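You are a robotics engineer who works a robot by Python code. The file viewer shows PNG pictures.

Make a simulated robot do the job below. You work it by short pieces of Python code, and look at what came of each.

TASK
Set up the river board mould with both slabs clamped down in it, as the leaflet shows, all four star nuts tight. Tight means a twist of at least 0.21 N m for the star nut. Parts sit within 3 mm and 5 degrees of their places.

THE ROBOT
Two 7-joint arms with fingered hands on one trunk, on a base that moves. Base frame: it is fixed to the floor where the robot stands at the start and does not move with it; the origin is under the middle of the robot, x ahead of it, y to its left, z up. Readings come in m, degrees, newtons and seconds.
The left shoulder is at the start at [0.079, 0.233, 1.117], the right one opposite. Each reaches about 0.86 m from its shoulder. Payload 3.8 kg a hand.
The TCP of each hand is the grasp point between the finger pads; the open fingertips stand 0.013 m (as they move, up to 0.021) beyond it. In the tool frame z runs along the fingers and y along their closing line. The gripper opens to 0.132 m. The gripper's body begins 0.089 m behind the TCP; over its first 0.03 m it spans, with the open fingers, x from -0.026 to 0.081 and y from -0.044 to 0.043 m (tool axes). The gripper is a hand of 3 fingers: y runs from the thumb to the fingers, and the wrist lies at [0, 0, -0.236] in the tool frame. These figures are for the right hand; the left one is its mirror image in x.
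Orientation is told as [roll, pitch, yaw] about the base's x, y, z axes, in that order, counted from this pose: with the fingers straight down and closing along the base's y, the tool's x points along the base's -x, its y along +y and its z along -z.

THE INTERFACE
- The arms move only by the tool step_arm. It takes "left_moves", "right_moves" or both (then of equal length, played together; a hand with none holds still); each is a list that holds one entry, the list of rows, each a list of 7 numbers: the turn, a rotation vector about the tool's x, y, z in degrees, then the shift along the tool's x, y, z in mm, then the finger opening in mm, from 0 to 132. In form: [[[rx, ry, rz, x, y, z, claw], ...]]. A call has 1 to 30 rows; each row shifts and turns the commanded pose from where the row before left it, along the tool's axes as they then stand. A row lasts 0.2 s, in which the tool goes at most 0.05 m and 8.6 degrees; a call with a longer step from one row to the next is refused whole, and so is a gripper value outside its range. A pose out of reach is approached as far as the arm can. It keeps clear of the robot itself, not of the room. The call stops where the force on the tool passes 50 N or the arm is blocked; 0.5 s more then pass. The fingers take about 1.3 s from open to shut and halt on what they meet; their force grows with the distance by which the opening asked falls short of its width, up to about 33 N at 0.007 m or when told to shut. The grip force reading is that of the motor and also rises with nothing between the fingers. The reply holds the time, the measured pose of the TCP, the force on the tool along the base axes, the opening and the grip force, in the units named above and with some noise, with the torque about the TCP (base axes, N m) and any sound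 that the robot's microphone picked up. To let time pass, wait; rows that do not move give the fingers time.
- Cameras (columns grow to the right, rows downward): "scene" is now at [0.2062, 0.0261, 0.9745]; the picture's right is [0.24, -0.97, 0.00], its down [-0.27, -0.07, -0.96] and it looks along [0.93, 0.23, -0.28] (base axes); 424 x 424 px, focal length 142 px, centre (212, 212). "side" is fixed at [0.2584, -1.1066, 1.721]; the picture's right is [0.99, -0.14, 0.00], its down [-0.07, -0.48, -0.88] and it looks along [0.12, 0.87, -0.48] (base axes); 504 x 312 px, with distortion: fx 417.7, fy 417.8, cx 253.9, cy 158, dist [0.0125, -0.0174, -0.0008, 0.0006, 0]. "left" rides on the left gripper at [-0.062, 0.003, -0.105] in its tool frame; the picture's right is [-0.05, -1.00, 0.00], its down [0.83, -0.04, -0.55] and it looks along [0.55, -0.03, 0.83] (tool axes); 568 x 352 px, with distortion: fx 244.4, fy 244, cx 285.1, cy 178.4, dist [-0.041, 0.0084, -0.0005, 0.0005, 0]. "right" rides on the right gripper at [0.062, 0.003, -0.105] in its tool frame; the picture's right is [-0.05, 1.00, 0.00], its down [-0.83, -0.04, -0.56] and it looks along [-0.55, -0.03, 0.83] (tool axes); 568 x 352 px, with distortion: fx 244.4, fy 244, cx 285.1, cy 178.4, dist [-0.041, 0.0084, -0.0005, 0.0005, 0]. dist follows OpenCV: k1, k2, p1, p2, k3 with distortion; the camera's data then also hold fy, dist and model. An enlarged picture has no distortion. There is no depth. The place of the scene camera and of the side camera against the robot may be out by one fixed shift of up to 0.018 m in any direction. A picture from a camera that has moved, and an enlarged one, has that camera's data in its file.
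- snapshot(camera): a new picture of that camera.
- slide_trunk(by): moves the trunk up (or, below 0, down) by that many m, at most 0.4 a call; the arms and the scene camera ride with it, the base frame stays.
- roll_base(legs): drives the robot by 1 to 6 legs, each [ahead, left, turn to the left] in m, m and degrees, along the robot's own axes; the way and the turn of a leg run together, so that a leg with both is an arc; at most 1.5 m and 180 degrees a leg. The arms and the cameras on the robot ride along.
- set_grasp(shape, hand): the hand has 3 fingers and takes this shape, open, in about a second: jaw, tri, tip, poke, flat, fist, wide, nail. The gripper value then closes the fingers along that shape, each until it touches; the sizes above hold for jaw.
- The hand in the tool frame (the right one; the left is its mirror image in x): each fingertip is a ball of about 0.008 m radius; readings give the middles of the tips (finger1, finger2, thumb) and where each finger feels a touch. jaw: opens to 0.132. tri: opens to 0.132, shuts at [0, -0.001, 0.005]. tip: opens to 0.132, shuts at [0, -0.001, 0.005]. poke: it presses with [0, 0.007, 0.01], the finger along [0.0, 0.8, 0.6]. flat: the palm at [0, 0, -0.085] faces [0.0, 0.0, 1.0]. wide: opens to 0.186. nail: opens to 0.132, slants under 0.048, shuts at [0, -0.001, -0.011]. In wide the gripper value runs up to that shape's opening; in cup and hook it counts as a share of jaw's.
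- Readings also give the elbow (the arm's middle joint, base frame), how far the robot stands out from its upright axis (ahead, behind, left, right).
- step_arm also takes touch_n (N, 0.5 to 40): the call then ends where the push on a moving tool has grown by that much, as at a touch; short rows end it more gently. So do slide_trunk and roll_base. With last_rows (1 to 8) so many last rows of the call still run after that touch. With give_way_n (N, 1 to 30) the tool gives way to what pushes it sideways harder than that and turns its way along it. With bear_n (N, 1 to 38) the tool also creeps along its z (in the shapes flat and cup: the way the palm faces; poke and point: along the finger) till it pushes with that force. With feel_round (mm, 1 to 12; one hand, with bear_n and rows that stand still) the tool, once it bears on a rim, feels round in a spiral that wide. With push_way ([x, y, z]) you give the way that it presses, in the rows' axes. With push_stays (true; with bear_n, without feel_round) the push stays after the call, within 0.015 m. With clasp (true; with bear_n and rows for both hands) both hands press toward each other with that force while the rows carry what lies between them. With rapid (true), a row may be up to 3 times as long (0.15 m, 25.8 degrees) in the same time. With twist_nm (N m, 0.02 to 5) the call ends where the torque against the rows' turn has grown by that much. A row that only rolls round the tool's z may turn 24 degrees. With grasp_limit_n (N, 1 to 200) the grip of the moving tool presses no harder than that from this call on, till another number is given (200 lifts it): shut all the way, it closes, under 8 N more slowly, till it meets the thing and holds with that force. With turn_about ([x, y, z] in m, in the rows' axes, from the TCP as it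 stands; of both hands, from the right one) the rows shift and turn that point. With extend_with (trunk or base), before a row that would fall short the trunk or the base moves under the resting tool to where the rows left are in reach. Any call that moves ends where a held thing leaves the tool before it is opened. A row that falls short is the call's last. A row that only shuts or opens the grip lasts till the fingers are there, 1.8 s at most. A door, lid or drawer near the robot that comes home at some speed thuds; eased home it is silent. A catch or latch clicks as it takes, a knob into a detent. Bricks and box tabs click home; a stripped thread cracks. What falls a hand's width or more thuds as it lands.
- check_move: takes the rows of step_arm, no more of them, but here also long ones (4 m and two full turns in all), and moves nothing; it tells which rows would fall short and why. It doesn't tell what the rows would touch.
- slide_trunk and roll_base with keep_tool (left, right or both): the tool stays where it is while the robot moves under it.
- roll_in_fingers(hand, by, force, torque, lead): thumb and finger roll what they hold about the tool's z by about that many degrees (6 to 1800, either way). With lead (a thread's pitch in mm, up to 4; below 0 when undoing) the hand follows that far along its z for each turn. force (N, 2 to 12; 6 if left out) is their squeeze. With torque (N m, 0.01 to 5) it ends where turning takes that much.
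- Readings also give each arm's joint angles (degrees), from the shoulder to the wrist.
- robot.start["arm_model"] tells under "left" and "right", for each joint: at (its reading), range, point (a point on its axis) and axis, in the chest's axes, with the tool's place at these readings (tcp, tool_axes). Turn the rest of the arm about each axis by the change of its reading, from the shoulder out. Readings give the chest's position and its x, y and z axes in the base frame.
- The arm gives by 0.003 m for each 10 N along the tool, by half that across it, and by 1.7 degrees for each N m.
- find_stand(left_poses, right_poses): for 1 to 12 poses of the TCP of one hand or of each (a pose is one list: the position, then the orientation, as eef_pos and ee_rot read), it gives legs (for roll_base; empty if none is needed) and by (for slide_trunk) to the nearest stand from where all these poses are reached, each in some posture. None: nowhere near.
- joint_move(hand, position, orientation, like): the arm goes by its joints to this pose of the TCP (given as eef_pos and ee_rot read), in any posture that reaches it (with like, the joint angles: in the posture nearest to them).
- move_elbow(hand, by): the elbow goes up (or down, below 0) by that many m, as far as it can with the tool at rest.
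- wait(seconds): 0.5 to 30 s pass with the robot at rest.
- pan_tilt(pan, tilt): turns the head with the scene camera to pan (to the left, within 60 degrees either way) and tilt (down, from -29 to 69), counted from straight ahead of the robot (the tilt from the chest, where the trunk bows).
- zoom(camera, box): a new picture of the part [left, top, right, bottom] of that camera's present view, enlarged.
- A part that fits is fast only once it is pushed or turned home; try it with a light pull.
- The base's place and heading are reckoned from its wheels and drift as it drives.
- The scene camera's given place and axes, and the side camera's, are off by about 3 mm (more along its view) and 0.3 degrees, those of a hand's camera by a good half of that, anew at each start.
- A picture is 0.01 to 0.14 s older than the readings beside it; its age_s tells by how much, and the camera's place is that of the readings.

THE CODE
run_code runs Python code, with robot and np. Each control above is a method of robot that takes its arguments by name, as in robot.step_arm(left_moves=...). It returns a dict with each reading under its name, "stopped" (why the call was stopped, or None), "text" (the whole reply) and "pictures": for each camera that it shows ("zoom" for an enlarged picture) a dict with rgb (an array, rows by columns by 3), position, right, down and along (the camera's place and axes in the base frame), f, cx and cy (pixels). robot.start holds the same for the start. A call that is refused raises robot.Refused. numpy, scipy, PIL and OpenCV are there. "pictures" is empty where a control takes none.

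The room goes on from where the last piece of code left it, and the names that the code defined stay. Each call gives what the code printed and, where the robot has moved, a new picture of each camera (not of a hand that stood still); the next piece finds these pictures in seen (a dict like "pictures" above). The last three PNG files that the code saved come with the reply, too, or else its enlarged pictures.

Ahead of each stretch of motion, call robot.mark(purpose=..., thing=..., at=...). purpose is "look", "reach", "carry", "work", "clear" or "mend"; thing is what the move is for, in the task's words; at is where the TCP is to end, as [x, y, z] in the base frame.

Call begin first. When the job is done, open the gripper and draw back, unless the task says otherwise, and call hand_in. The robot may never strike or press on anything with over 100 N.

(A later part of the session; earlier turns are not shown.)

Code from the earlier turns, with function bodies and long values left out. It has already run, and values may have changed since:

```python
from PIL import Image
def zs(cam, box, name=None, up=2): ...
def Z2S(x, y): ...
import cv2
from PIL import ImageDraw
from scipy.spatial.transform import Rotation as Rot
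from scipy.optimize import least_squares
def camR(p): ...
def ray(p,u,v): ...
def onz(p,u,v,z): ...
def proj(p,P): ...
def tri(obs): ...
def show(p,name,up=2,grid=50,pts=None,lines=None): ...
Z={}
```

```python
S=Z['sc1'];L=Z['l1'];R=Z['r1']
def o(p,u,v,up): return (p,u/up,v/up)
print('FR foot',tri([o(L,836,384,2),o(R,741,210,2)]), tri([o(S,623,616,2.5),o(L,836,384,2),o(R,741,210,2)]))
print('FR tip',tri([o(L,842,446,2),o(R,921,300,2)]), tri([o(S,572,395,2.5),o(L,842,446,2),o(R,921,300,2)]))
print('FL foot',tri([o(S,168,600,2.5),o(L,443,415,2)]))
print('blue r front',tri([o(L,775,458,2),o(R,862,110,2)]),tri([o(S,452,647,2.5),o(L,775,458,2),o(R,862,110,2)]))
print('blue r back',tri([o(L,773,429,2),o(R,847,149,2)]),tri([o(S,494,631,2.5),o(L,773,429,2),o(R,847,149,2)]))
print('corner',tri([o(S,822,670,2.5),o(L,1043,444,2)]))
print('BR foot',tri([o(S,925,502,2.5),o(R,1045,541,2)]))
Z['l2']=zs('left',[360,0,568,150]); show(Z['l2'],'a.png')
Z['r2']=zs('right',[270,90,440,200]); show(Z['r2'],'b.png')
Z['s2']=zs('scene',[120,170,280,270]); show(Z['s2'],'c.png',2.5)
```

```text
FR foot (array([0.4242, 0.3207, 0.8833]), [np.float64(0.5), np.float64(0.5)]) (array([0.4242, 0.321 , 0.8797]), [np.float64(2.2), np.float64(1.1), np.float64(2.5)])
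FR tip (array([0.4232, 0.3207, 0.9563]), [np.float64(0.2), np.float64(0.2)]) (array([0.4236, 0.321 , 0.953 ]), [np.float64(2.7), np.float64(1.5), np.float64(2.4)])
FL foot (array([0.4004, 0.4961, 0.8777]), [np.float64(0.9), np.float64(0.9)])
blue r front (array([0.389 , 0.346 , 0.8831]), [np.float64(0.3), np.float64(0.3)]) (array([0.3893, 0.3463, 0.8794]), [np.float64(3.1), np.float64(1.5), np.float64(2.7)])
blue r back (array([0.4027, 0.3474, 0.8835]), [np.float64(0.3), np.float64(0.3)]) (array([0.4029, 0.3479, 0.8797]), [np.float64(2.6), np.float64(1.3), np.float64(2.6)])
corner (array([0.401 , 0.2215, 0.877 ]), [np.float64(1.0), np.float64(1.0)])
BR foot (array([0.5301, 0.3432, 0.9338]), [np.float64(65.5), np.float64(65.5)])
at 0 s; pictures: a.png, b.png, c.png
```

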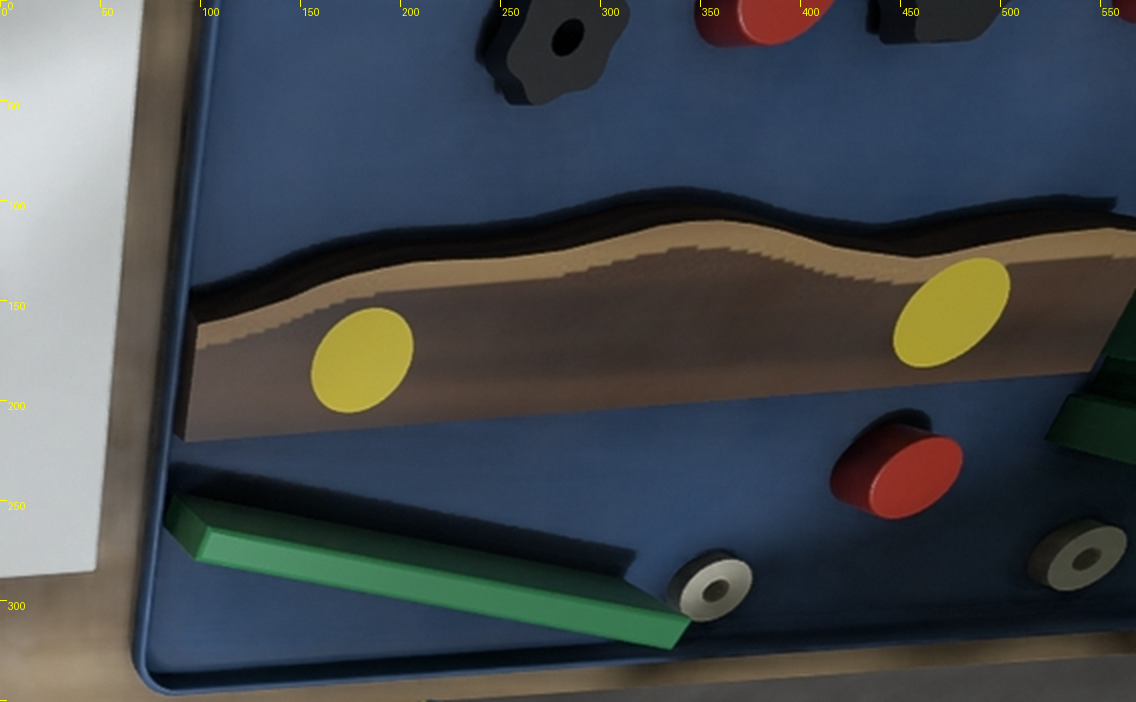

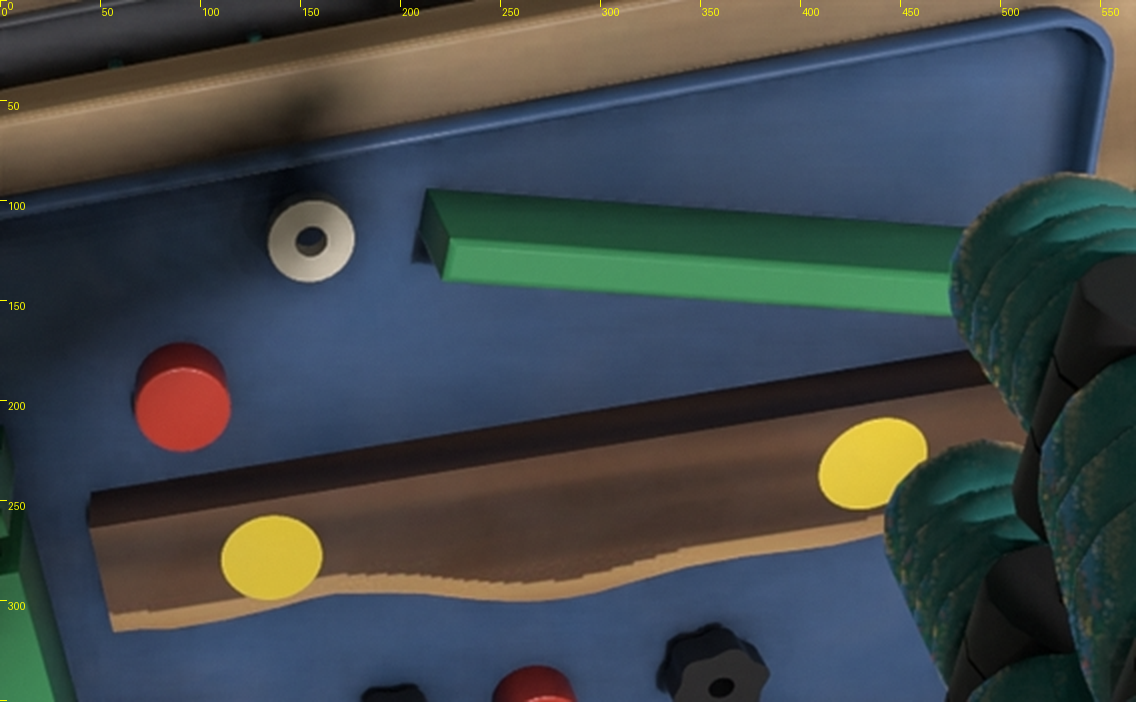

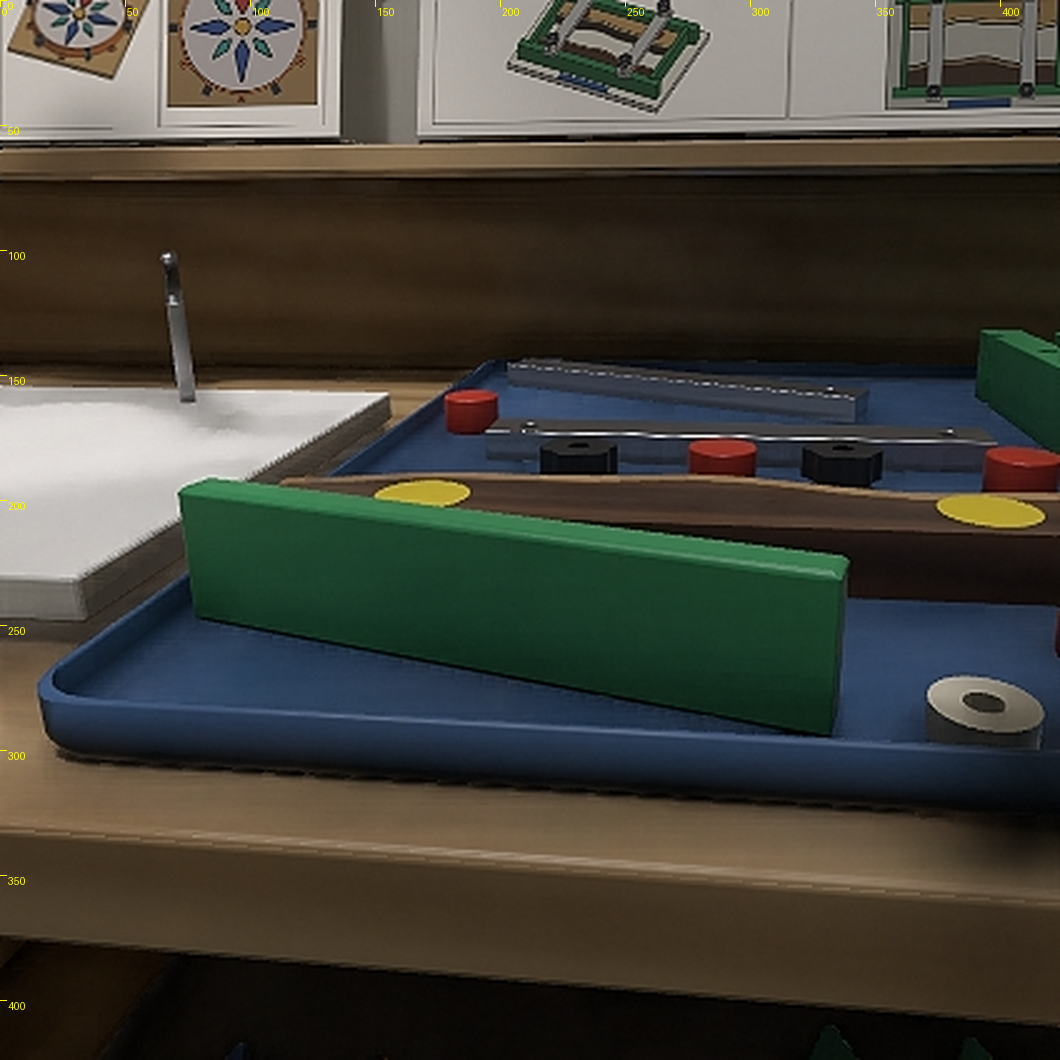

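```python
L2,R2,S2=Z['l2'],Z['r2'],Z['s2']
for n,a,b in [('yl',(362,360),(873,463)),('yr',(951,312),(271,557)),('red1',(916,476),(183,409)),('w1',(716,590),(311,241)),('nutA',(568,37),(721,687)),('ew f',(672,649),(450,238)),('ew b',(691,620),(443,279)),('slab fr',(1092,371),(91,526))]:
    print(n,tri([o(L2,*a,2),o(R2,*b,2)]))
Z['r3']=zs('right',[175,120,315,215]); show(Z['r3'],'a.png')
Z['r4']=zs('right',[190,200,330,295]); show(Z['r4'],'b.png')
Z['r5']=zs('right',[280,185,430,280]); show(Z['r5'],'c.png')
```

```text
yl (array([0.4762, 0.1561, 0.8872]), [np.float64(0.9), np.float64(0.9)])
yr (array([ 0.4997, -0.0218,  0.886 ]), [np.float64(1.7), np.float64(1.7)])
red1 (array([ 0.4497, -0.0473,  0.881 ]), [np.float64(1.5), np.float64(1.5)])
w1 (array([ 0.4036, -0.0095,  0.8716]), [np.float64(1.3), np.float64(1.3)])
nutA (array([0.5603, 0.1264, 0.8844]), [np.float64(1.7), np.float64(1.7)])
ew f (array([0.3923, 0.0231, 0.9025]), [np.float64(1.2), np.float64(1.2)])
ew b (array([0.4034, 0.0221, 0.9028]), [np.float64(1.4), np.float64(1.4)])
slab fr (array([ 0.4855, -0.0767,  0.8864]), [np.float64(1.4), np.float64(1.4)])
at 0 s; pictures: a.png, b.png, c.png
```

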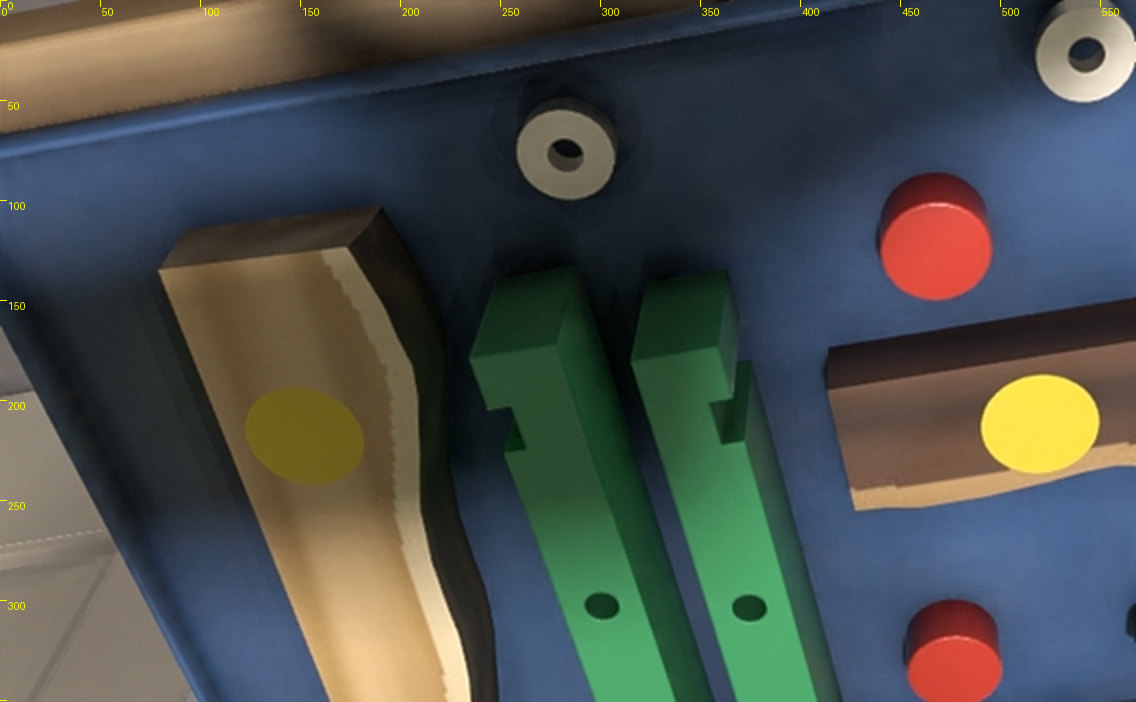

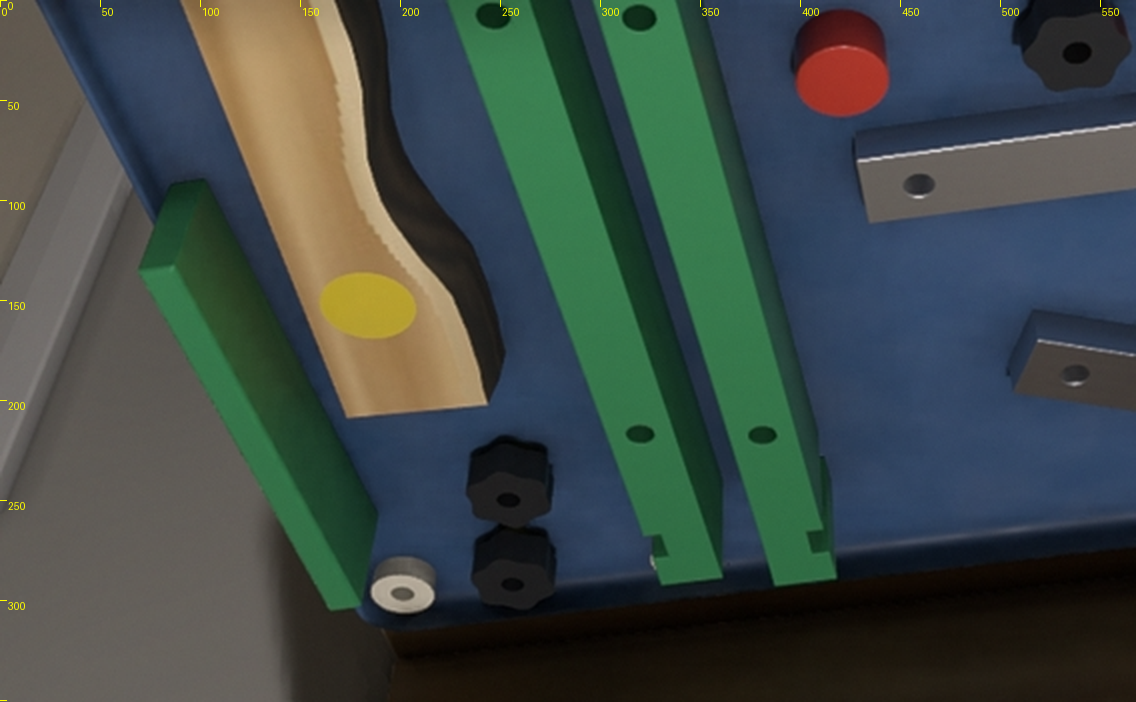

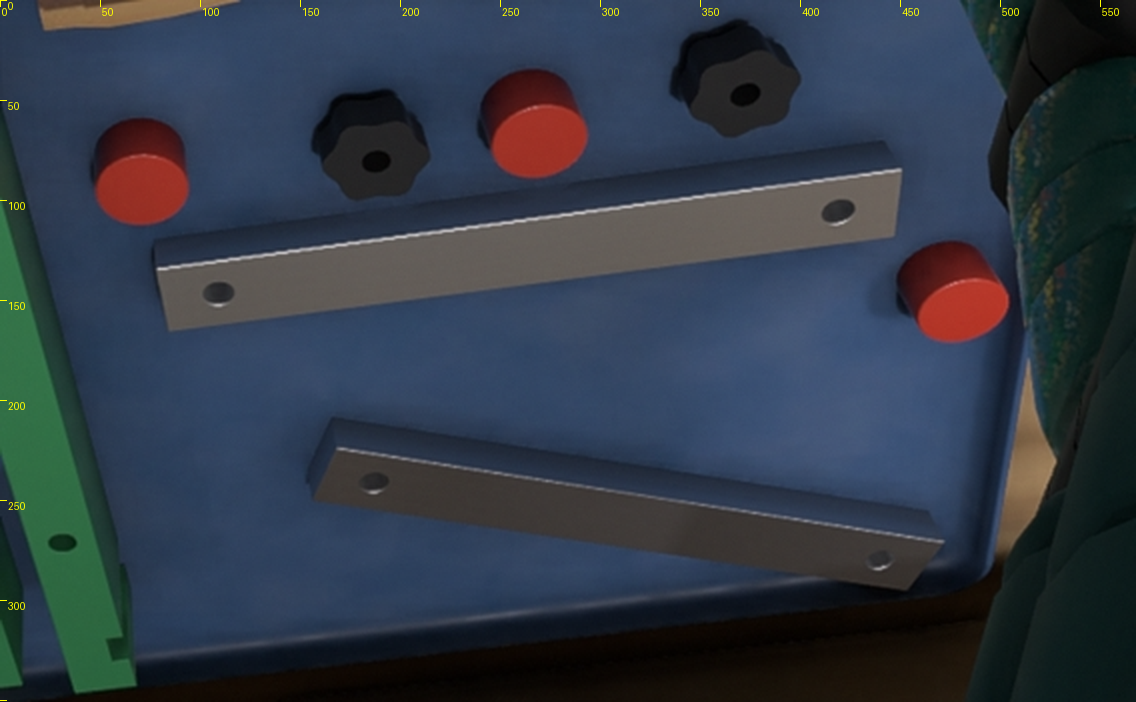

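```python
Z['d1']=zs('side',[265,210,430,290]); show(Z['d1'],'a.png',2.4)
Z['d2']=zs('side',[235,165,365,245]); show(Z['d2'],'b.png',2.4)
Z['d3']=zs('side',[225,115,335,195]); show(Z['d3'],'c.png',2.4)
```

```text
at 0 s; pictures: a.png, b.png, c.png
```

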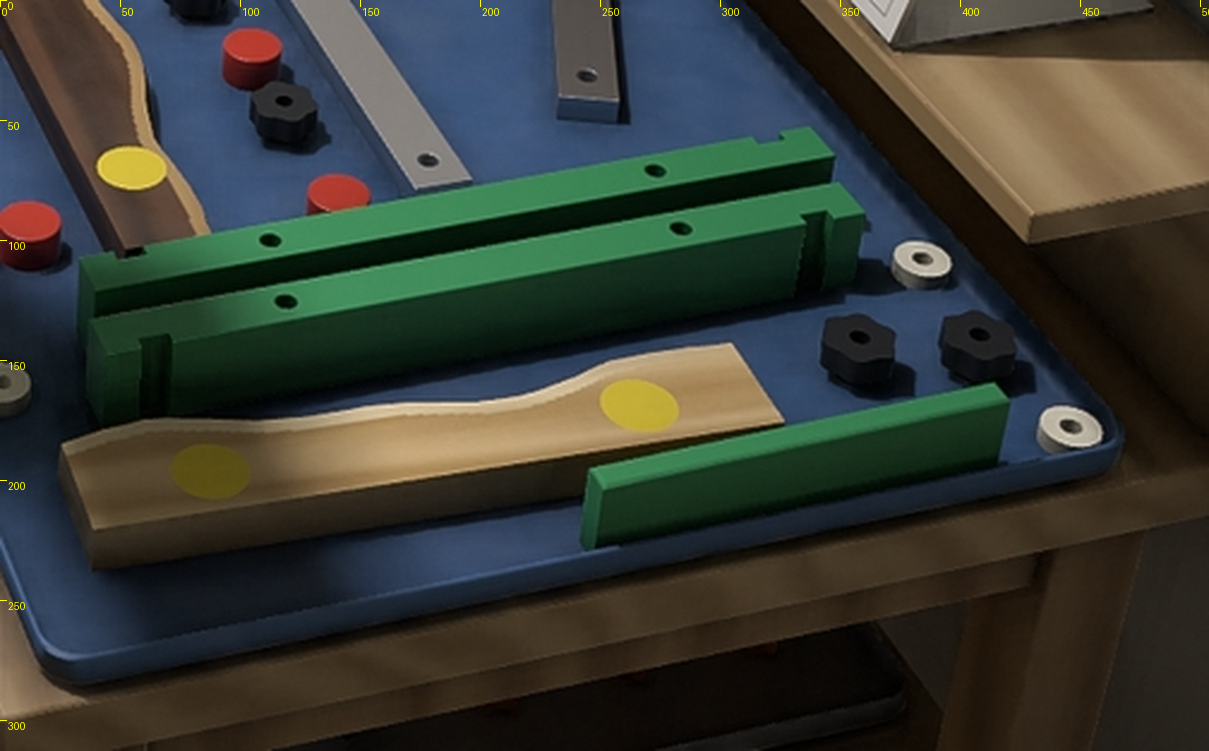

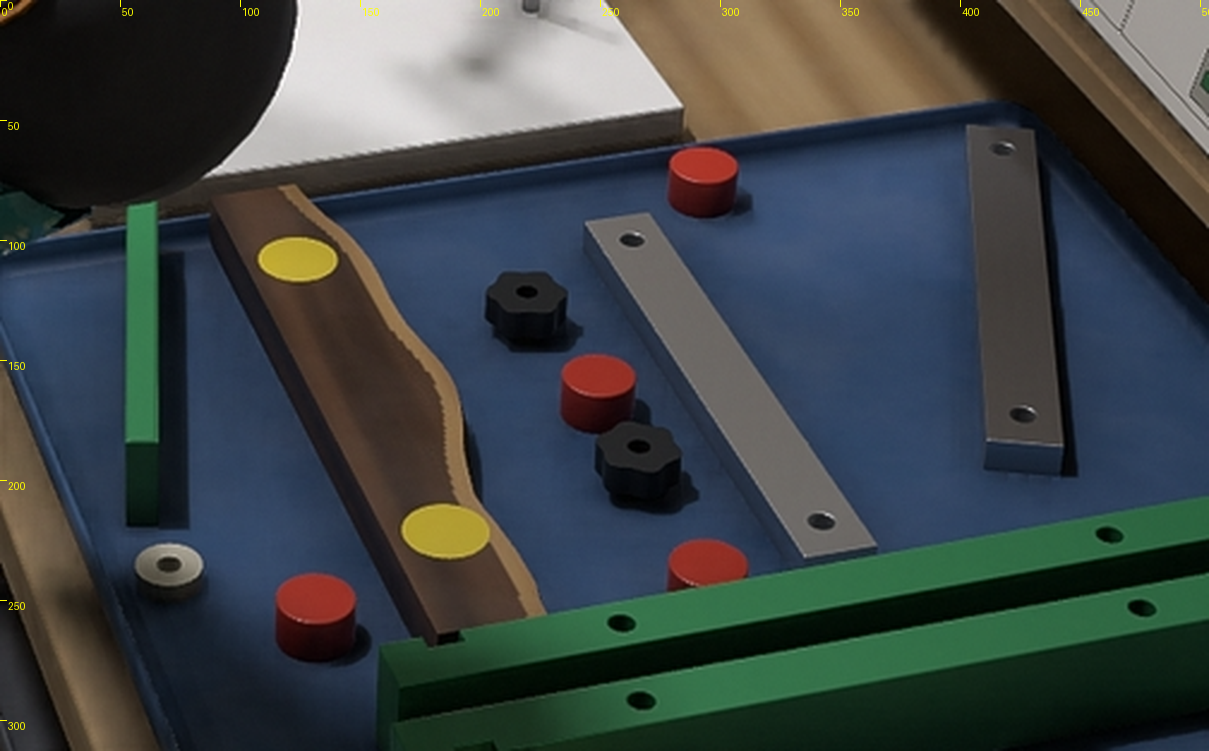

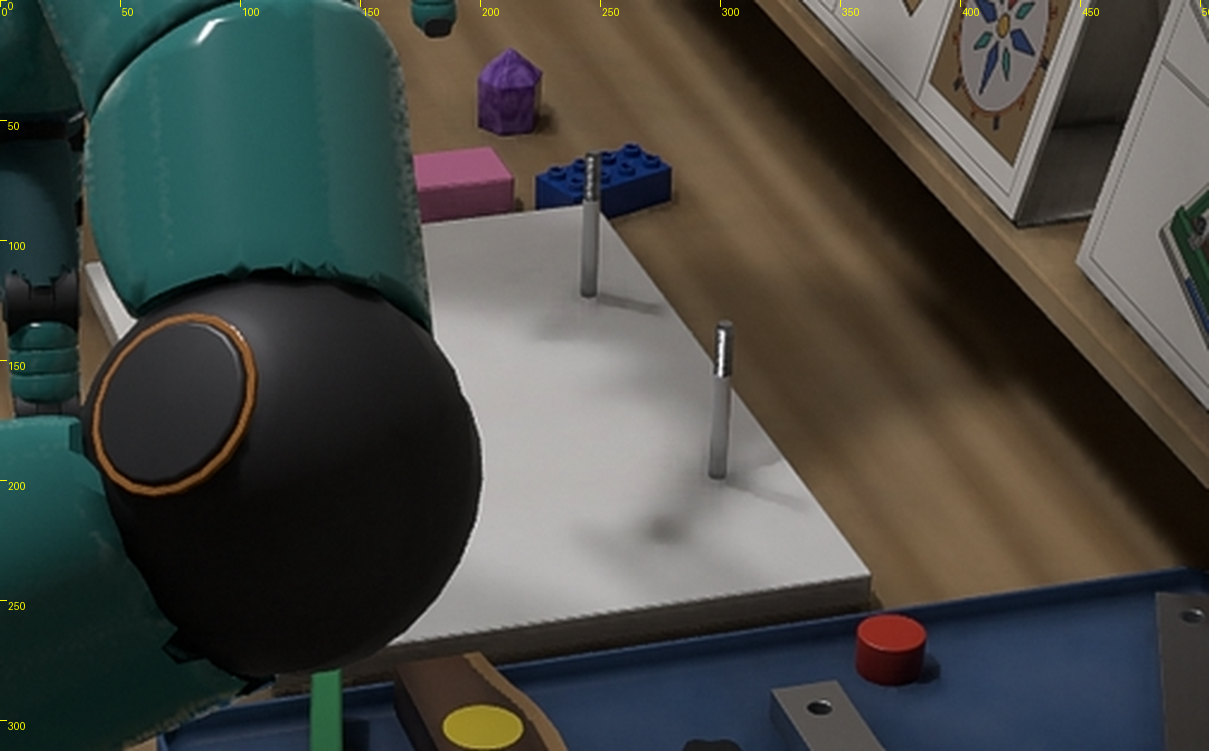

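```python
camof={'sc1':'scene','s2':'scene','l1':'left','l2':'left','r1':'right','r2':'right','r3':'right','r4':'right','r5':'right','d1':'side','d2':'side','d3':'side'}
upof={'scene':2.5,'left':2,'right':2,'side':2.4}
OBS={
'FRfoot':dict(sc1=(623,616),l1=(836,384),r1=(741,210)),
'FRtip':dict(sc1=(572,395),l1=(842,446),r1=(921,300)),
'FLfoot':dict(sc1=(168,600),l1=(443,415)),
'BRfoot':dict(sc1=(925,502),s2=(188,400),d3=(718,475)),
'BRtip':dict(sc1=(908,363),s2=(168,253),d3=(725,324)),
'BLfoot':dict(sc1=(624,495),r1=(1045,541),d3=(589,294)),
'BLtip':dict(sc1=(592,363),d3=(593,154)),
'blueRF':dict(sc1=(452,647),l1=(775,458),r1=(862,110)),
'blueRB':dict(sc1=(494,631),l1=(773,429),r1=(847,149)),
'blueLF':dict(sc1=(120,634),l1=(526,478)),
'blueLB':dict(sc1=(174,620),l1=(517,449)),
'cFR':dict(sc1=(822,670),l1=(1043,444),l2=(96,570),s2=(79,579)),
'cBR':dict(s2=(389,394),d3=(870,574),d2=(683,107)),
'yl':dict(l2=(362,360),r2=(873,463),s2=(422,492),d2=(297,259),r1=(249,365)),
'yr':dict(l2=(951,312),r2=(271,557),s2=(990,510),d2=(445,531),r3=(1040,423),d1=(132,168)),
'red1':dict(l2=(916,476),r2=(183,409),r3=(936,251),d2=(315,598)),
'red2':dict(r5=(142,189),r4=(842,81),d2=(707,565),s2=(1023,456)),
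'red3':dict(r5=(538,141),d2=(598,376),s2=(722,446),d1=(252,48)),
'red4':dict(r5=(962,310),d2=(703,166),s2=(471,396),r1=(276,676)),
'w1':dict(l2=(716,590),r2=(311,241),s2=(984,702),d2=(169,564),r3=(1086,54)),
'w2':dict(l2=(1087,558),r3=(566,154),d1=(4,382)),
'w3':dict(r4=(402,594),d1=(1070,426)),
'nutA':dict(l2=(568,37),r2=(721,687),r5=(745,94),d2=(526,292),s2=(578,446),r1=(133,537)),
'nutB':dict(r5=(376,161),d2=(638,446),s2=(843,449),d1=(284,101),r4=(1077,52)),
'nutC':dict(r4=(508,499),d1=(859,338)),
'nutD':dict(r4=(512,584),d1=(979,334)),
'b1R':dict(r5=(218,293),d2=(821,521),s2=(949,433),r4=(919,185),d1=(428,160)),
'b1L':dict(r5=(838,212),d2=(632,239),s2=(530,427),r1=(195,614)),
'b2R':dict(r5=(374,483),d2=(1022,414),r4=(1074,375),d1=(587,75)),
'b2L':dict(r5=(879,559),d2=(1002,148)),
'WAn':dict(r3=(749,607),r4=(639,17),d1=(270,240),d2=(621,623)),
'WAf':dict(r4=(762,435),r5=(62,542),d1=(655,170),d2=(1109,535)),
'WBn':dict(r3=(601,605),r4=(493,15),d1=(286,301),d2=(641,700)),
'WBf':dict(r4=(640,434),d1=(680,229),d2=(1141,608)),
'oyn':dict(r3=(304,436),d1=(210,471)),
'oyf':dict(r4=(368,305),d1=(639,405)),
'oak_n_s':dict(r3=(159,270),d1=(92,529)),
'oak_n_w':dict(r3=(347,247),d1=(62,446)),
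'oak_f_s':dict(r4=(346,417),d1=(785,422)),
'oak_f_w':dict(r4=(488,405),d1=(732,343)),
'wal_r_s':dict(l2=(1092,371),r2=(91,526),r3=(828,388)),
'wal_l_s':dict(l2=(185,441),d2=(211,196)),
'wal_l_w':dict(l2=(198,324),d2=(294,184)),
'E1_r_f':dict(l2=(672,649),r2=(450,238),d2=(126,443)),
'E1_r_b':dict(l2=(691,620),r2=(443,279),d2=(159,441)),
'E1_l_f':dict(l2=(196,560),d2=(128,204),s2=(179,491)),
'E1_l_b':dict(l2=(211,529),d2=(157,202)),
'E2_n_r':dict(r4=(139,270),d1=(603,488)),
'E2_n_l':dict(r4=(175,266),d1=(588,467)),
'E2_f_r':dict(r4=(331,610),d1=(1010,402)),
'E2_f_l':dict(r4=(360,607),d1=(992,382)),
'WA_n_r':dict(r3=(632,363),d1=(94,288)),
'WA_n_l':dict(r3=(719,346),d1=(80,257),d2=(381,647)),
'WA_f_r':dict(r4=(775,586),d1=(835,155)),
'WA_f_l':dict(r4=(836,578),d1=(811,126)),
'WB_n_r':dict(r3=(470,359),d1=(107,354)),
'WB_n_l':dict(r3=(557,343),d1=(89,320)),
'WB_f_r':dict(r4=(661,585),d1=(865,212)),
'WB_f_l':dict(r4=(722,577),d1=(839,182)),
}
groups=[['FRfoot','FLfoot','BRfoot','BLfoot','blueRF','blueRB','blueLF','blueLB','cFR','cBR'],['FRtip','BRtip','BLtip'],['yl','yr','oyn','oyf','oak_n_s','oak_n_w','oak_f_s','oak_f_w','wal_r_s','wal_l_s','wal_l_w'],['red1','red2','red3','red4'],['w1','w2','w3'],['nutA','nutB','nutC','nutD'],['b1R','b1L','b2R','b2L'],['WAn','WAf','WBn','WBf']+[k for k in OBS if k[:3] in('WA_','WB_')],[k for k in OBS if k[0]=='E']]
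cams=['scene','side','left','right']
def adj(p,x):
    q=dict(p); M=Rot.from_rotvec(x[3:6]).as_matrix()@camR(p).T
    q['position']=np.array(p['position'])+x[:3]; q['right'],q['down'],q['along']=M.T; return q
def uv(k,a): 
    up=upof[camof[k]]; return np.array(a)/up
names=list(OBS)
P0=np.array([tri([(Z[k],*uv(k,a)) for k,a in OBS[n].items()])[0] for n in names])
def res(x,det=False):
    C={c:x[6*i:6*i+6].copy() for i,c in enumerate(cams)}; sh=x[24:27]
    r=[]
    for c in cams:
        s=(0.003,np.radians(.3)) if c in('scene','side') else (0.0017,np.radians(.17))
        r+=list(C[c][:3]/s[0])+list(C[c][3:]/s[1])
    r+=list(sh/0.01)
    C['scene'][:3]+=sh; C['side'][:3]+=sh
    ZA={k:adj(Z[k],C[camof[k]]) for k in camof}
    P=x[27:].reshape(-1,3); D={}
    for n,Pn in zip(names,P):
        for k,a in OBS[n].items():
            e=(proj(ZA[k],Pn)[0]-uv(k,a)); r+=list(e/0.7); D[n,k]=e
    for g in groups:
        z=P[[names.index(n) for n in g],2]; r+=list((z-z.mean())/0.0004)
    return (np.array(r),D,C) if det else np.array(r)
sol=least_squares(res,np.r_[np.zeros(27),P0.ravel()],loss='soft_l1',x_scale=0.001)
r,D,CC=res(sol.x,True)
PT=dict(zip(names,sol.x[27:].reshape(-1,3)))
for c in cams: print(c,CC[c][:3]*1000,np.degrees(CC[c][3:]))
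for n in names: print(n,PT[n],round(max(np.linalg.norm(D[n,k]) for k in OBS[n]),1))
```

```text
scene [-2.2446 -0.4612  2.4687] [0.1473 0.109  0.0192]
side [-1.4751  3.9965  7.2097] [-0.0196  0.0043  0.1986]
left [0.8456 0.0199 2.3723] [ 0.0531 -0.0151  0.0074]
right [-0.7768 -0.0664 -3.1835] [ 0.0164  0.016  -0.0416]
FRfoot [0.4233 0.3212 0.8798] 1.0
FRtip [0.4225 0.3204 0.9534] 0.2
FLfoot [0.3995 0.4976 0.8798] 0.9
BRfoot [0.6108 0.3455 0.8799] 0.5
BRtip [0.6107 0.3456 0.9534] 0.6
BLfoot [0.587  0.522  0.8799] 0.6
BLtip [0.5867 0.5225 0.9533] 0.3
blueRF [0.3883 0.3462 0.8798] 0.9
blueRB [0.4019 0.3479 0.8799] 0.3
blueLF [0.3725 0.4632 0.8798] 0.7
blueLB [0.3859 0.4659 0.8797] 0.1
cFR [0.401  0.2223 0.879 ] 0.5
cBR [0.6561 0.2561 0.8796] 0.7
yl [0.4757 0.1549 0.8852] 0.6
yr [ 0.4992 -0.0228  0.8851] 0.4
red1 [ 0.4489 -0.0483  0.8805] 0.6
red2 [ 0.5881 -0.0475  0.8805] 0.8
red3 [0.576  0.0685 0.8805] 0.8
red4 [0.6523 0.2079 0.8805] 1.9
w1 [ 0.4028 -0.0106  0.871 ] 0.3
w2 [ 0.422 -0.139  0.871] 1.1
w3 [ 0.8479 -0.2233  0.8711] 0.2
nutA [0.5605 0.1253 0.8819] 0.5
nutB [0.5799 0.0213 0.8819] 0.4
nutC [ 0.7778 -0.1719  0.8818] 0.2
nutD [ 0.8281 -0.1769  0.8819] 0.2
b1R [ 0.6358 -0.0246  0.877 ] 0.4
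b1L [0.6121 0.1632 0.8769] 1.0
b2R [0.7281 0.0283 0.8771] 0.4
b2L [0.7797 0.2096 0.8769] 0.6
WAn [ 0.5425 -0.1026  0.9029] 0.3
WAf [ 0.7205 -0.0782  0.9028] 0.4
WBn [ 0.5396 -0.1423  0.9029] 0.4
WBf [ 0.7176 -0.1181  0.9028] 0.2
oyn [ 0.4923 -0.2171  0.8852] 0.2
oyf [ 0.6714 -0.2029  0.8851] 0.2
oak_n_s [ 0.441  -0.2418  0.8852] 0.5
oak_n_w [ 0.4375 -0.194   0.885 ] 0.7
oak_f_s [ 0.726  -0.2201  0.8851] 0.2
oak_f_w [ 0.7226 -0.1711  0.885 ] 0.4
wal_r_s [ 0.4851 -0.0779  0.8853] 1.0
wal_l_s [0.4483 0.2046 0.8852] 0.3
wal_l_w [0.4833 0.2095 0.8851] 0.2
E1_r_f [0.3914 0.0218 0.9017] 0.3
E1_r_b [0.4027 0.0209 0.9018] 0.7
E1_l_f [0.4139 0.197  0.9016] 10.7
E1_l_b [0.4248 0.1946 0.9014] 9.2
E2_n_r [ 0.6339 -0.2636  0.9017] 0.3
E2_n_l [ 0.6322 -0.252   0.9019] 0.3
E2_f_r [ 0.81   -0.2378  0.9017] 0.6
E2_f_l [ 0.8078 -0.2267  0.9019] 0.7
WA_n_r [ 0.4636 -0.1243  0.9031] 1.1
WA_n_l [ 0.4607 -0.1028  0.9026] 1.0
WA_f_r [ 0.8032 -0.0778  0.9029] 0.1
WA_f_l [ 0.8004 -0.0561  0.9027] 0.4
WB_n_r [ 0.4607 -0.1641  0.9029] 0.1
WB_n_l [ 0.4573 -0.1421  0.9028] 0.2
WB_f_r [ 0.8001 -0.118   0.9029] 0.2
WB_f_l [ 0.7972 -0.0962  0.9028] 0.1
at 0 s; pictures: none, as the robot has not moved
```

```python
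Z['l3']=zs('left',[270,130,500,352]); show(Z['l3'],'a.png')
Z['d4']=zs('side',[0,60,300,312]); show(Z['d4'],'b.png',2.2)
def fs(**k):
    try:
        r=robot.find_stand(**k); print(r['text'][:600])
    except robot.Refused as e: print('refused',e)
fs(right_poses=[[0.63,-0.09,0.89,0,0,8],[0.6,0.434,1.0,0,0,98],[0.41,0.41,0.9,0,0,98]])
fs(right_poses=[[0.848,-0.223,0.87,0,0,8],[0.61,0.345,0.96,0,0,60]])
fs(right_poses=[[0.848,-0.223,0.87,0,0,8],[0.587,0.522,0.96,0,0,60]])
fs(right_poses=[[0.848,-0.223,0.87,0,0,8]])
fs(left_poses=[[0.63,-0.09,0.89,0,0,8],[0.6,0.434,1.0,0,0,98],[0.41,0.41,0.9,0,0,98]])
```

```text
legs: [[0.15, 0.375, 0.0]]
by: 0.0
legs: [[0.15, 0.0, 0.0], [0.0, 0.0, 60.0]]
by: 0.0
legs: [[0.15, 0.075, 0.0], [0.0, 0.0, 60.0]]
by: 0.0
legs: [[0.225, 0.0, 0.0], [0.0, 0.0, 15.0]]
by: 0.0
legs: [[0.15, -0.075, 0.0]]
by: 0.0
at 0 s; pictures: scene, side, a.png, b.png
```

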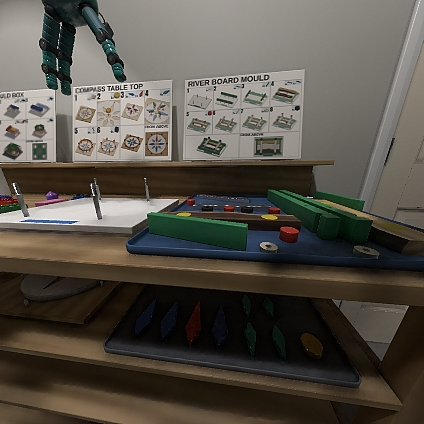

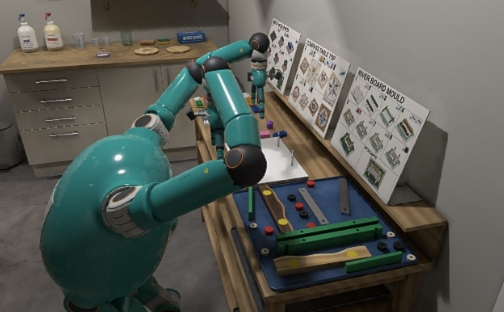

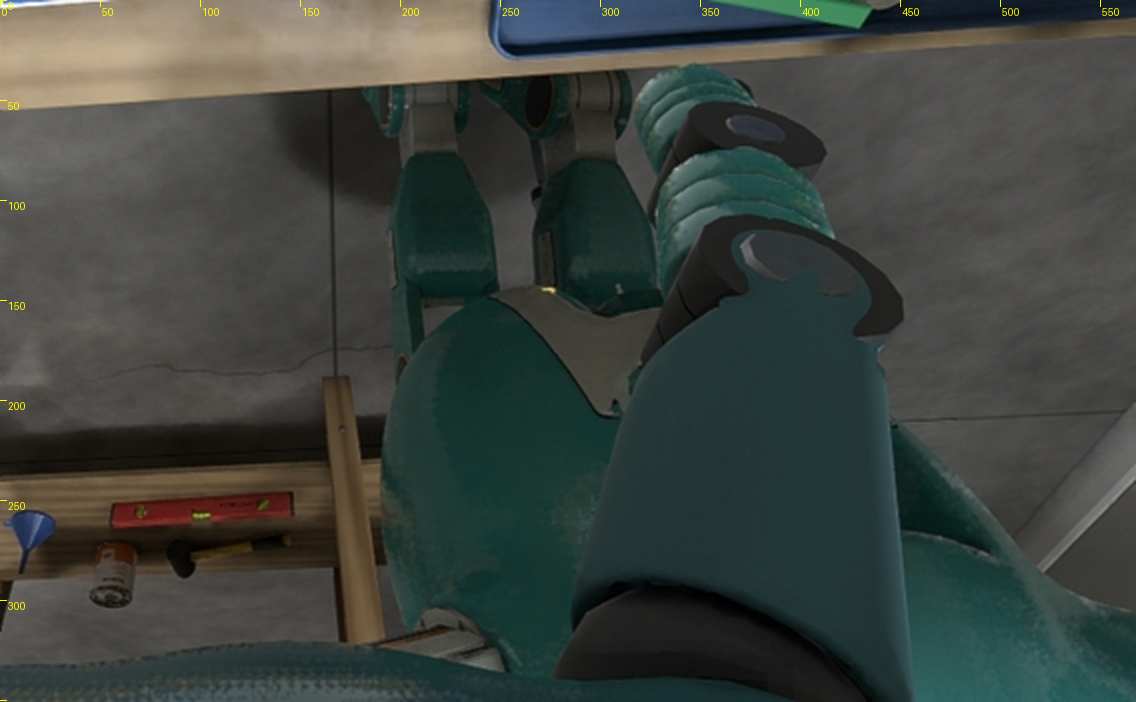

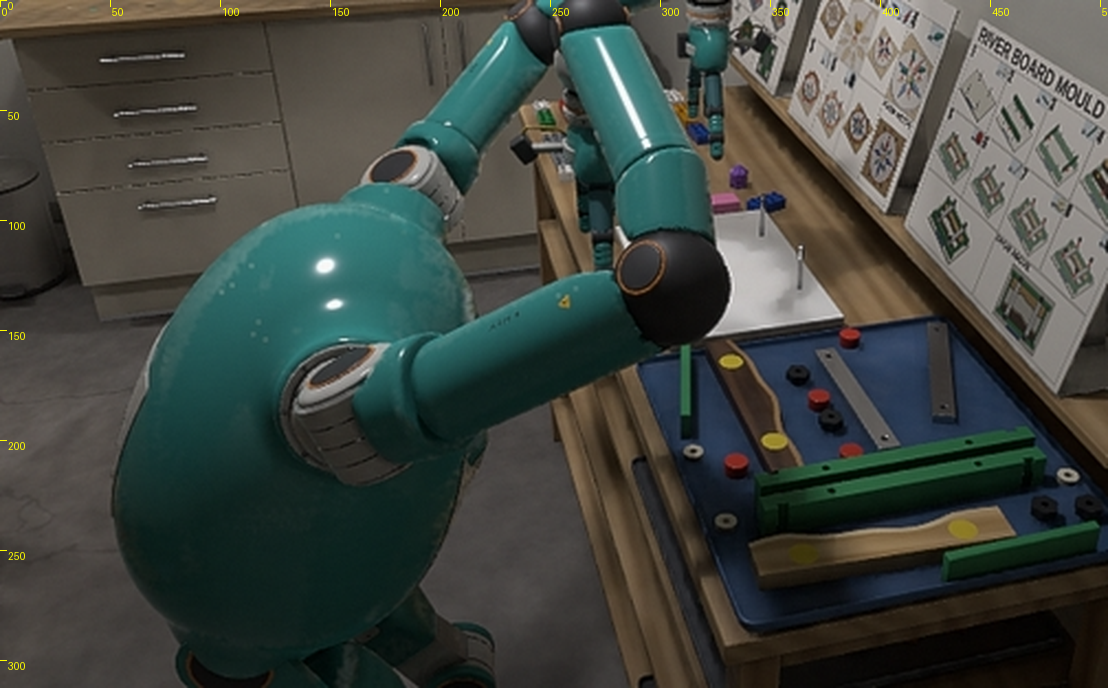

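```python
def A(p,cam): return adj(p,CC[cam])
d4=A(Z['d4'],'side')
def ony(p,u,v,y):
    o_,d=ray(p,u,v); return o_+d*(y-o_[1])/d[1]
for u,v in [(487,440),(470,480),(450,530),(425,575),(390,615),(475,300),(112,490),(494,640),(494,680)]:
    print((u,v),ony(d4,u/2.2,v/2.2,0.0),ony(d4,u/2.2,v/2.2,0.1))
l3=A(Z['l3'],'left')
print('table edge',onz(l3,0,108/2,0.861),onz(l3,1136/2,34/2,0.861))
Z['s3']=zs('scene',[270,130,424,284]); show(Z['s3'],'a.png',2.5)
Z['d5']=zs('side',[330,150,480,270]); show(Z['d5'],'b.png',2.4)
Z['s4']=zs('scene',[0,220,424,424]); show(Z['s4'],'c.png',2)
```

```text
(487, 440) [0.1585 0.     0.9045] [0.1496 0.1    0.8298]
(470, 480) [0.1334 0.     0.8474] [0.1222 0.1    0.7676]
(450, 530) [0.1022 0.     0.7729] [0.0882 0.1    0.6863]
(425, 575) [0.0644 0.     0.7039] [0.0469 0.1    0.611 ]
(390, 615) [0.0138 0.     0.6423] [-0.0083  0.1     0.5438]
(475, 300) [0.1621 0.     1.0952] [0.1534 0.1    1.0378]
(112, 490) [-0.2679  0.      0.8771] [-0.3155  0.1     0.7999]
(494, 640) [0.1394 0.     0.5801] [0.1287 0.1    0.476 ]
(494, 680) [0.1332 0.     0.5064] [0.1219 0.1    0.3956]
table edge [0.2955 0.4813 0.861 ] [ 0.3799 -0.176   0.861 ]
at 0 s; pictures: a.png, b.png, c.png
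```

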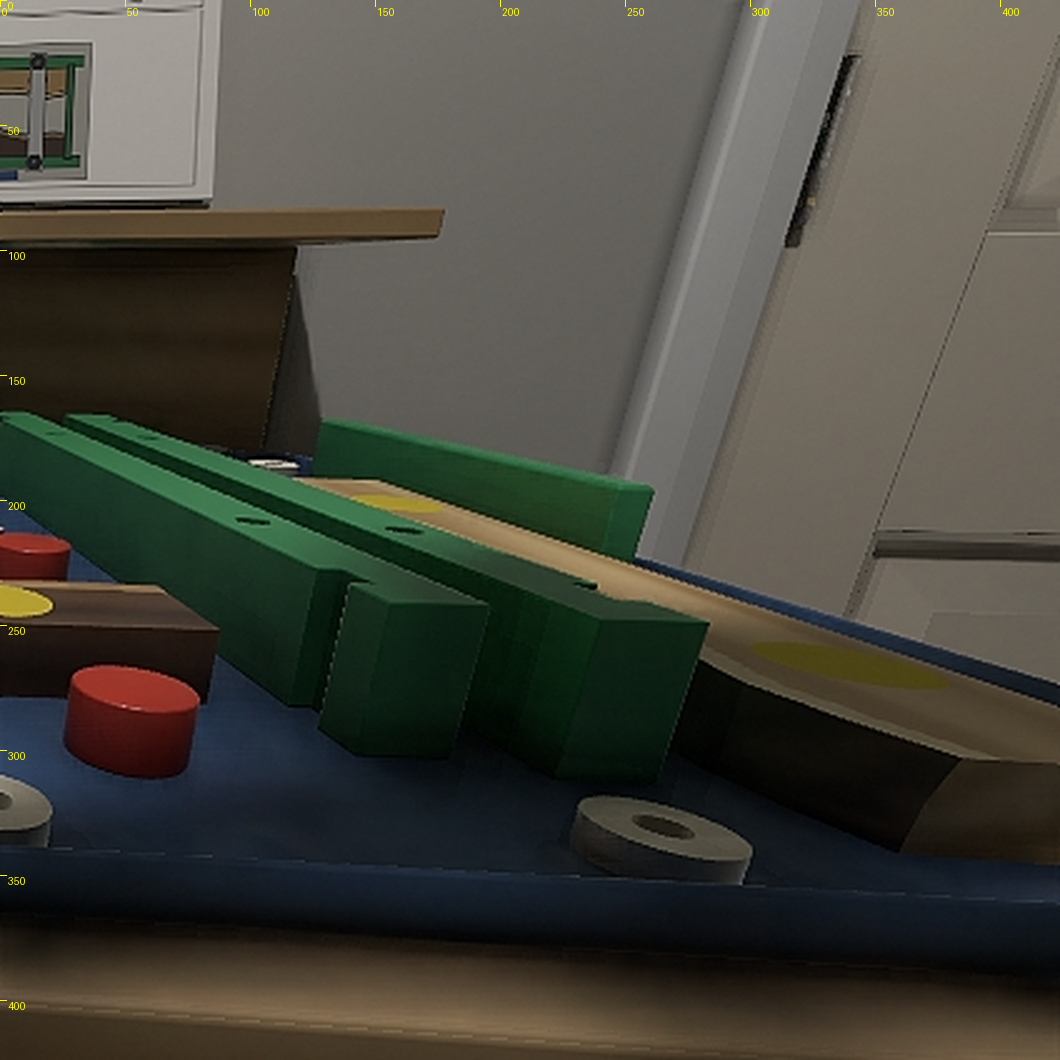

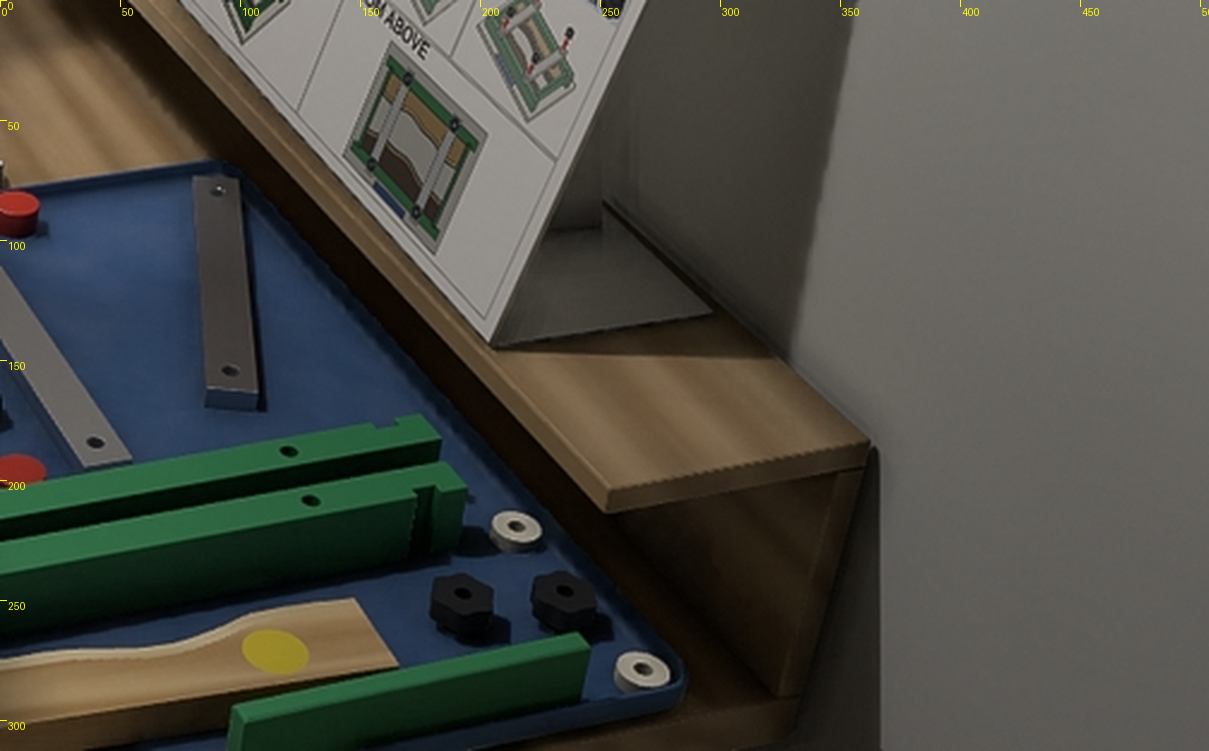

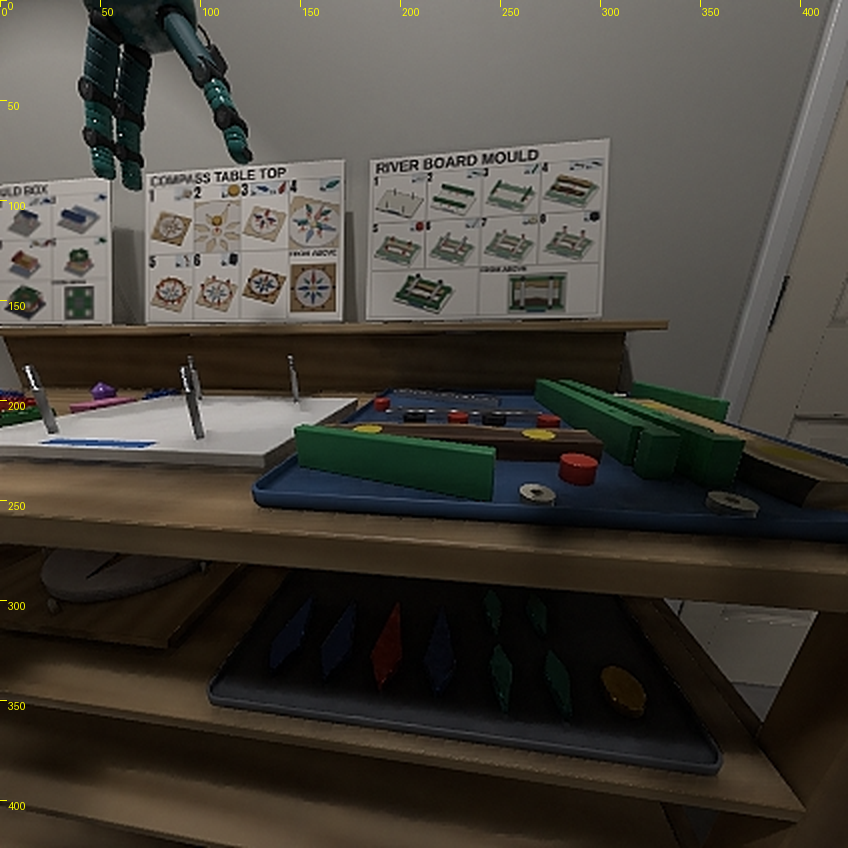

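```python
s3=A(Z['s3'],'scene'); d5=A(Z['d5'],'side'); s4=A(Z['s4'],'scene')
sh=tri([o(s3,444,210,2.5),o(d5,609,491,2.4)]); print('shelf corner',sh)
lf=tri([o(s3,211,203,2.5),o(d5,495,346,2.4)]); print('leaflet corner',lf)
PT['w4']=onz(d5,516/2.4,526/2.4,0.871); print(PT['w4'])
sd=A(robot.start['pictures']['side'],'side')
lt=tri([o(s4,610,139,2),(sd,431,108)]); print('leaflet top',lt)
print('wall bottom',tri([o(s3,447,757,2.5),o(A(Z['r3'],'right'),648,284,2)]))
studs={k:PT[k+'foot'] for k in['FR','FL','BR','BL']}
C0=np.mean([studs[k] for k in studs],0)
e=(studs['FL']+studs['BL']-studs['FR']-studs['BR']); f=(studs['BR']+studs['BL']-studs['FR']-studs['FL'])
print(np.degrees(np.arctan2(-e[0],e[1])),np.degrees(np.arctan2(f[1],f[0])),np.linalg.norm(e)/2,np.linalg.norm(f)/2,C0)
TH=np.radians(7.55); RT=Rot.from_euler('z',TH).as_matrix()
def T(P): 
    q=(np.array(P)-C0)@RT*1000; q[2]=P[2]*1000; return q.round(1)
for n in PT: print(n,T(PT[n]))
print('shelf',T(sh[0]),'leaf',T(lf[0]),T(lt[0]),'edge',T([0.2955,0.4813,0.861]),T([0.3799,-0.176,0.861]),'robot',T([0,0,0]))
```

```text
shelf corner (array([ 0.7915, -0.2541,  1.0074]), [np.float64(0.1), np.float64(0.1)])
leaflet corner (array([ 0.7836, -0.1491,  1.0121]), [np.float64(0.1), np.float64(0.1)])
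[ 0.8326 -0.1144  0.871 ]
leaflet top (array([ 0.8621, -0.1398,  1.3083]), [np.float64(3.2), np.float64(3.2)])
wall bottom (array([ 0.4635, -0.1245,  0.8637]), [np.float64(0.1), np.float64(0.1)])
7.682262423728126 7.418597075190457 0.17805541703696473 0.1890891483051328 [0.5052 0.4216 0.8798]
FRfoot [-94.3 -88.8 879.8]
FRtip [-95.3 -89.4 953.4]
FLfoot [-94.8  89.2 879.8]
BRfoot [ 94.7 -89.3 879.9]
BRtip [ 94.7 -89.2 953.4]
BLfoot [ 94.3  88.8 879.9]
BLtip [ 94.1  89.3 953.3]
blueRF [-125.7  -59.3  879.8]
blueRB [-112.1  -59.4  879.9]
blueLF [-126.1   58.7  879.8]
blueLB [-112.5   59.6  879.7]
cFR [-129.5 -183.8  879. ]
cBR [ 127.8 -183.9  879.6]
yl [ -64.3 -260.5  885.2]
yr [ -64.4 -439.8  885.1]
red1 [-117.5 -458.5  880.5]
red2 [  20.6 -475.9  880.5]
red3 [  23.8 -359.4  880.5]
red4 [ 117.7 -231.2  880.5]
w1 [-158.3 -415.   871. ]
w2 [-156.1 -544.8  871. ]
w3 [ 255.  -684.3  871.1]
nutA [  15.9 -301.   881.9]
nutB [  21.4 -406.6  881.9]
nutC [ 192.3 -624.2  881.8]
nutD [ 241.5 -635.7  881.9]
b1R [  70.8 -459.5  877. ]
b1L [  72.1 -270.2  876.9]
b2R [ 169.3 -419.2  877.1]
b2L [ 244.3 -246.3  876.9]
WAn [ -31.9 -524.6  902.9]
WAf [ 147.8 -523.7  902.8]
WBn [ -39.9 -563.5  902.9]
WBf [ 139.6 -562.9  902.8]
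oyn [ -96.7 -631.5  885.2]
oyf [  82.8 -640.9  885.1]
oak_n_s [-150.8 -649.2  885.2]
oak_n_w [-148.  -601.3  885. ]
oak_f_s [ 134.6 -665.2  885.1]
oak_f_w [ 137.7 -616.2  885. ]
wal_r_s [ -85.6 -492.5  885.3]
wal_l_s [ -84.9 -207.6  885.2]
wal_l_w [ -49.6 -207.3  885.1]
E1_r_f [-165.3 -381.3  901.7]
E1_r_b [-154.2 -383.8  901.8]
E1_l_f [-120.  -210.7  901.6]
E1_l_b [-109.5 -214.5  901.4]
E2_n_r [  37.6 -696.1  901.7]
E2_n_l [  37.5 -684.4  901.9]
E2_f_r [ 215.5 -693.7  901.7]
E2_f_l [ 214.8 -682.4  901.9]
WA_n_r [-112.9 -535.7  903.1]
WA_n_l [-113.  -514.   902.6]
WA_f_r [ 229.8 -534.2  902.9]
WA_f_l [ 229.9 -512.4  902.7]
WB_n_r [-121.1 -574.7  902.9]
WB_n_l [-121.5 -552.5  902.8]
WB_f_r [ 221.5 -573.6  902.9]
WB_f_l [ 221.4 -551.7  902.8]
w4 [ 254.1 -574.3  871. ]
shelf [ 195.1 -707.4 1007.4] leaf [ 201.  -602.3 1012.1] [ 280.  -603.4 1308.3] edge [-200.    86.7  861. ] [-202.7 -575.9  861. ] robot [-556.2 -351.6    0. ]
at 0 s; pictures: none, as the robot has not moved
```

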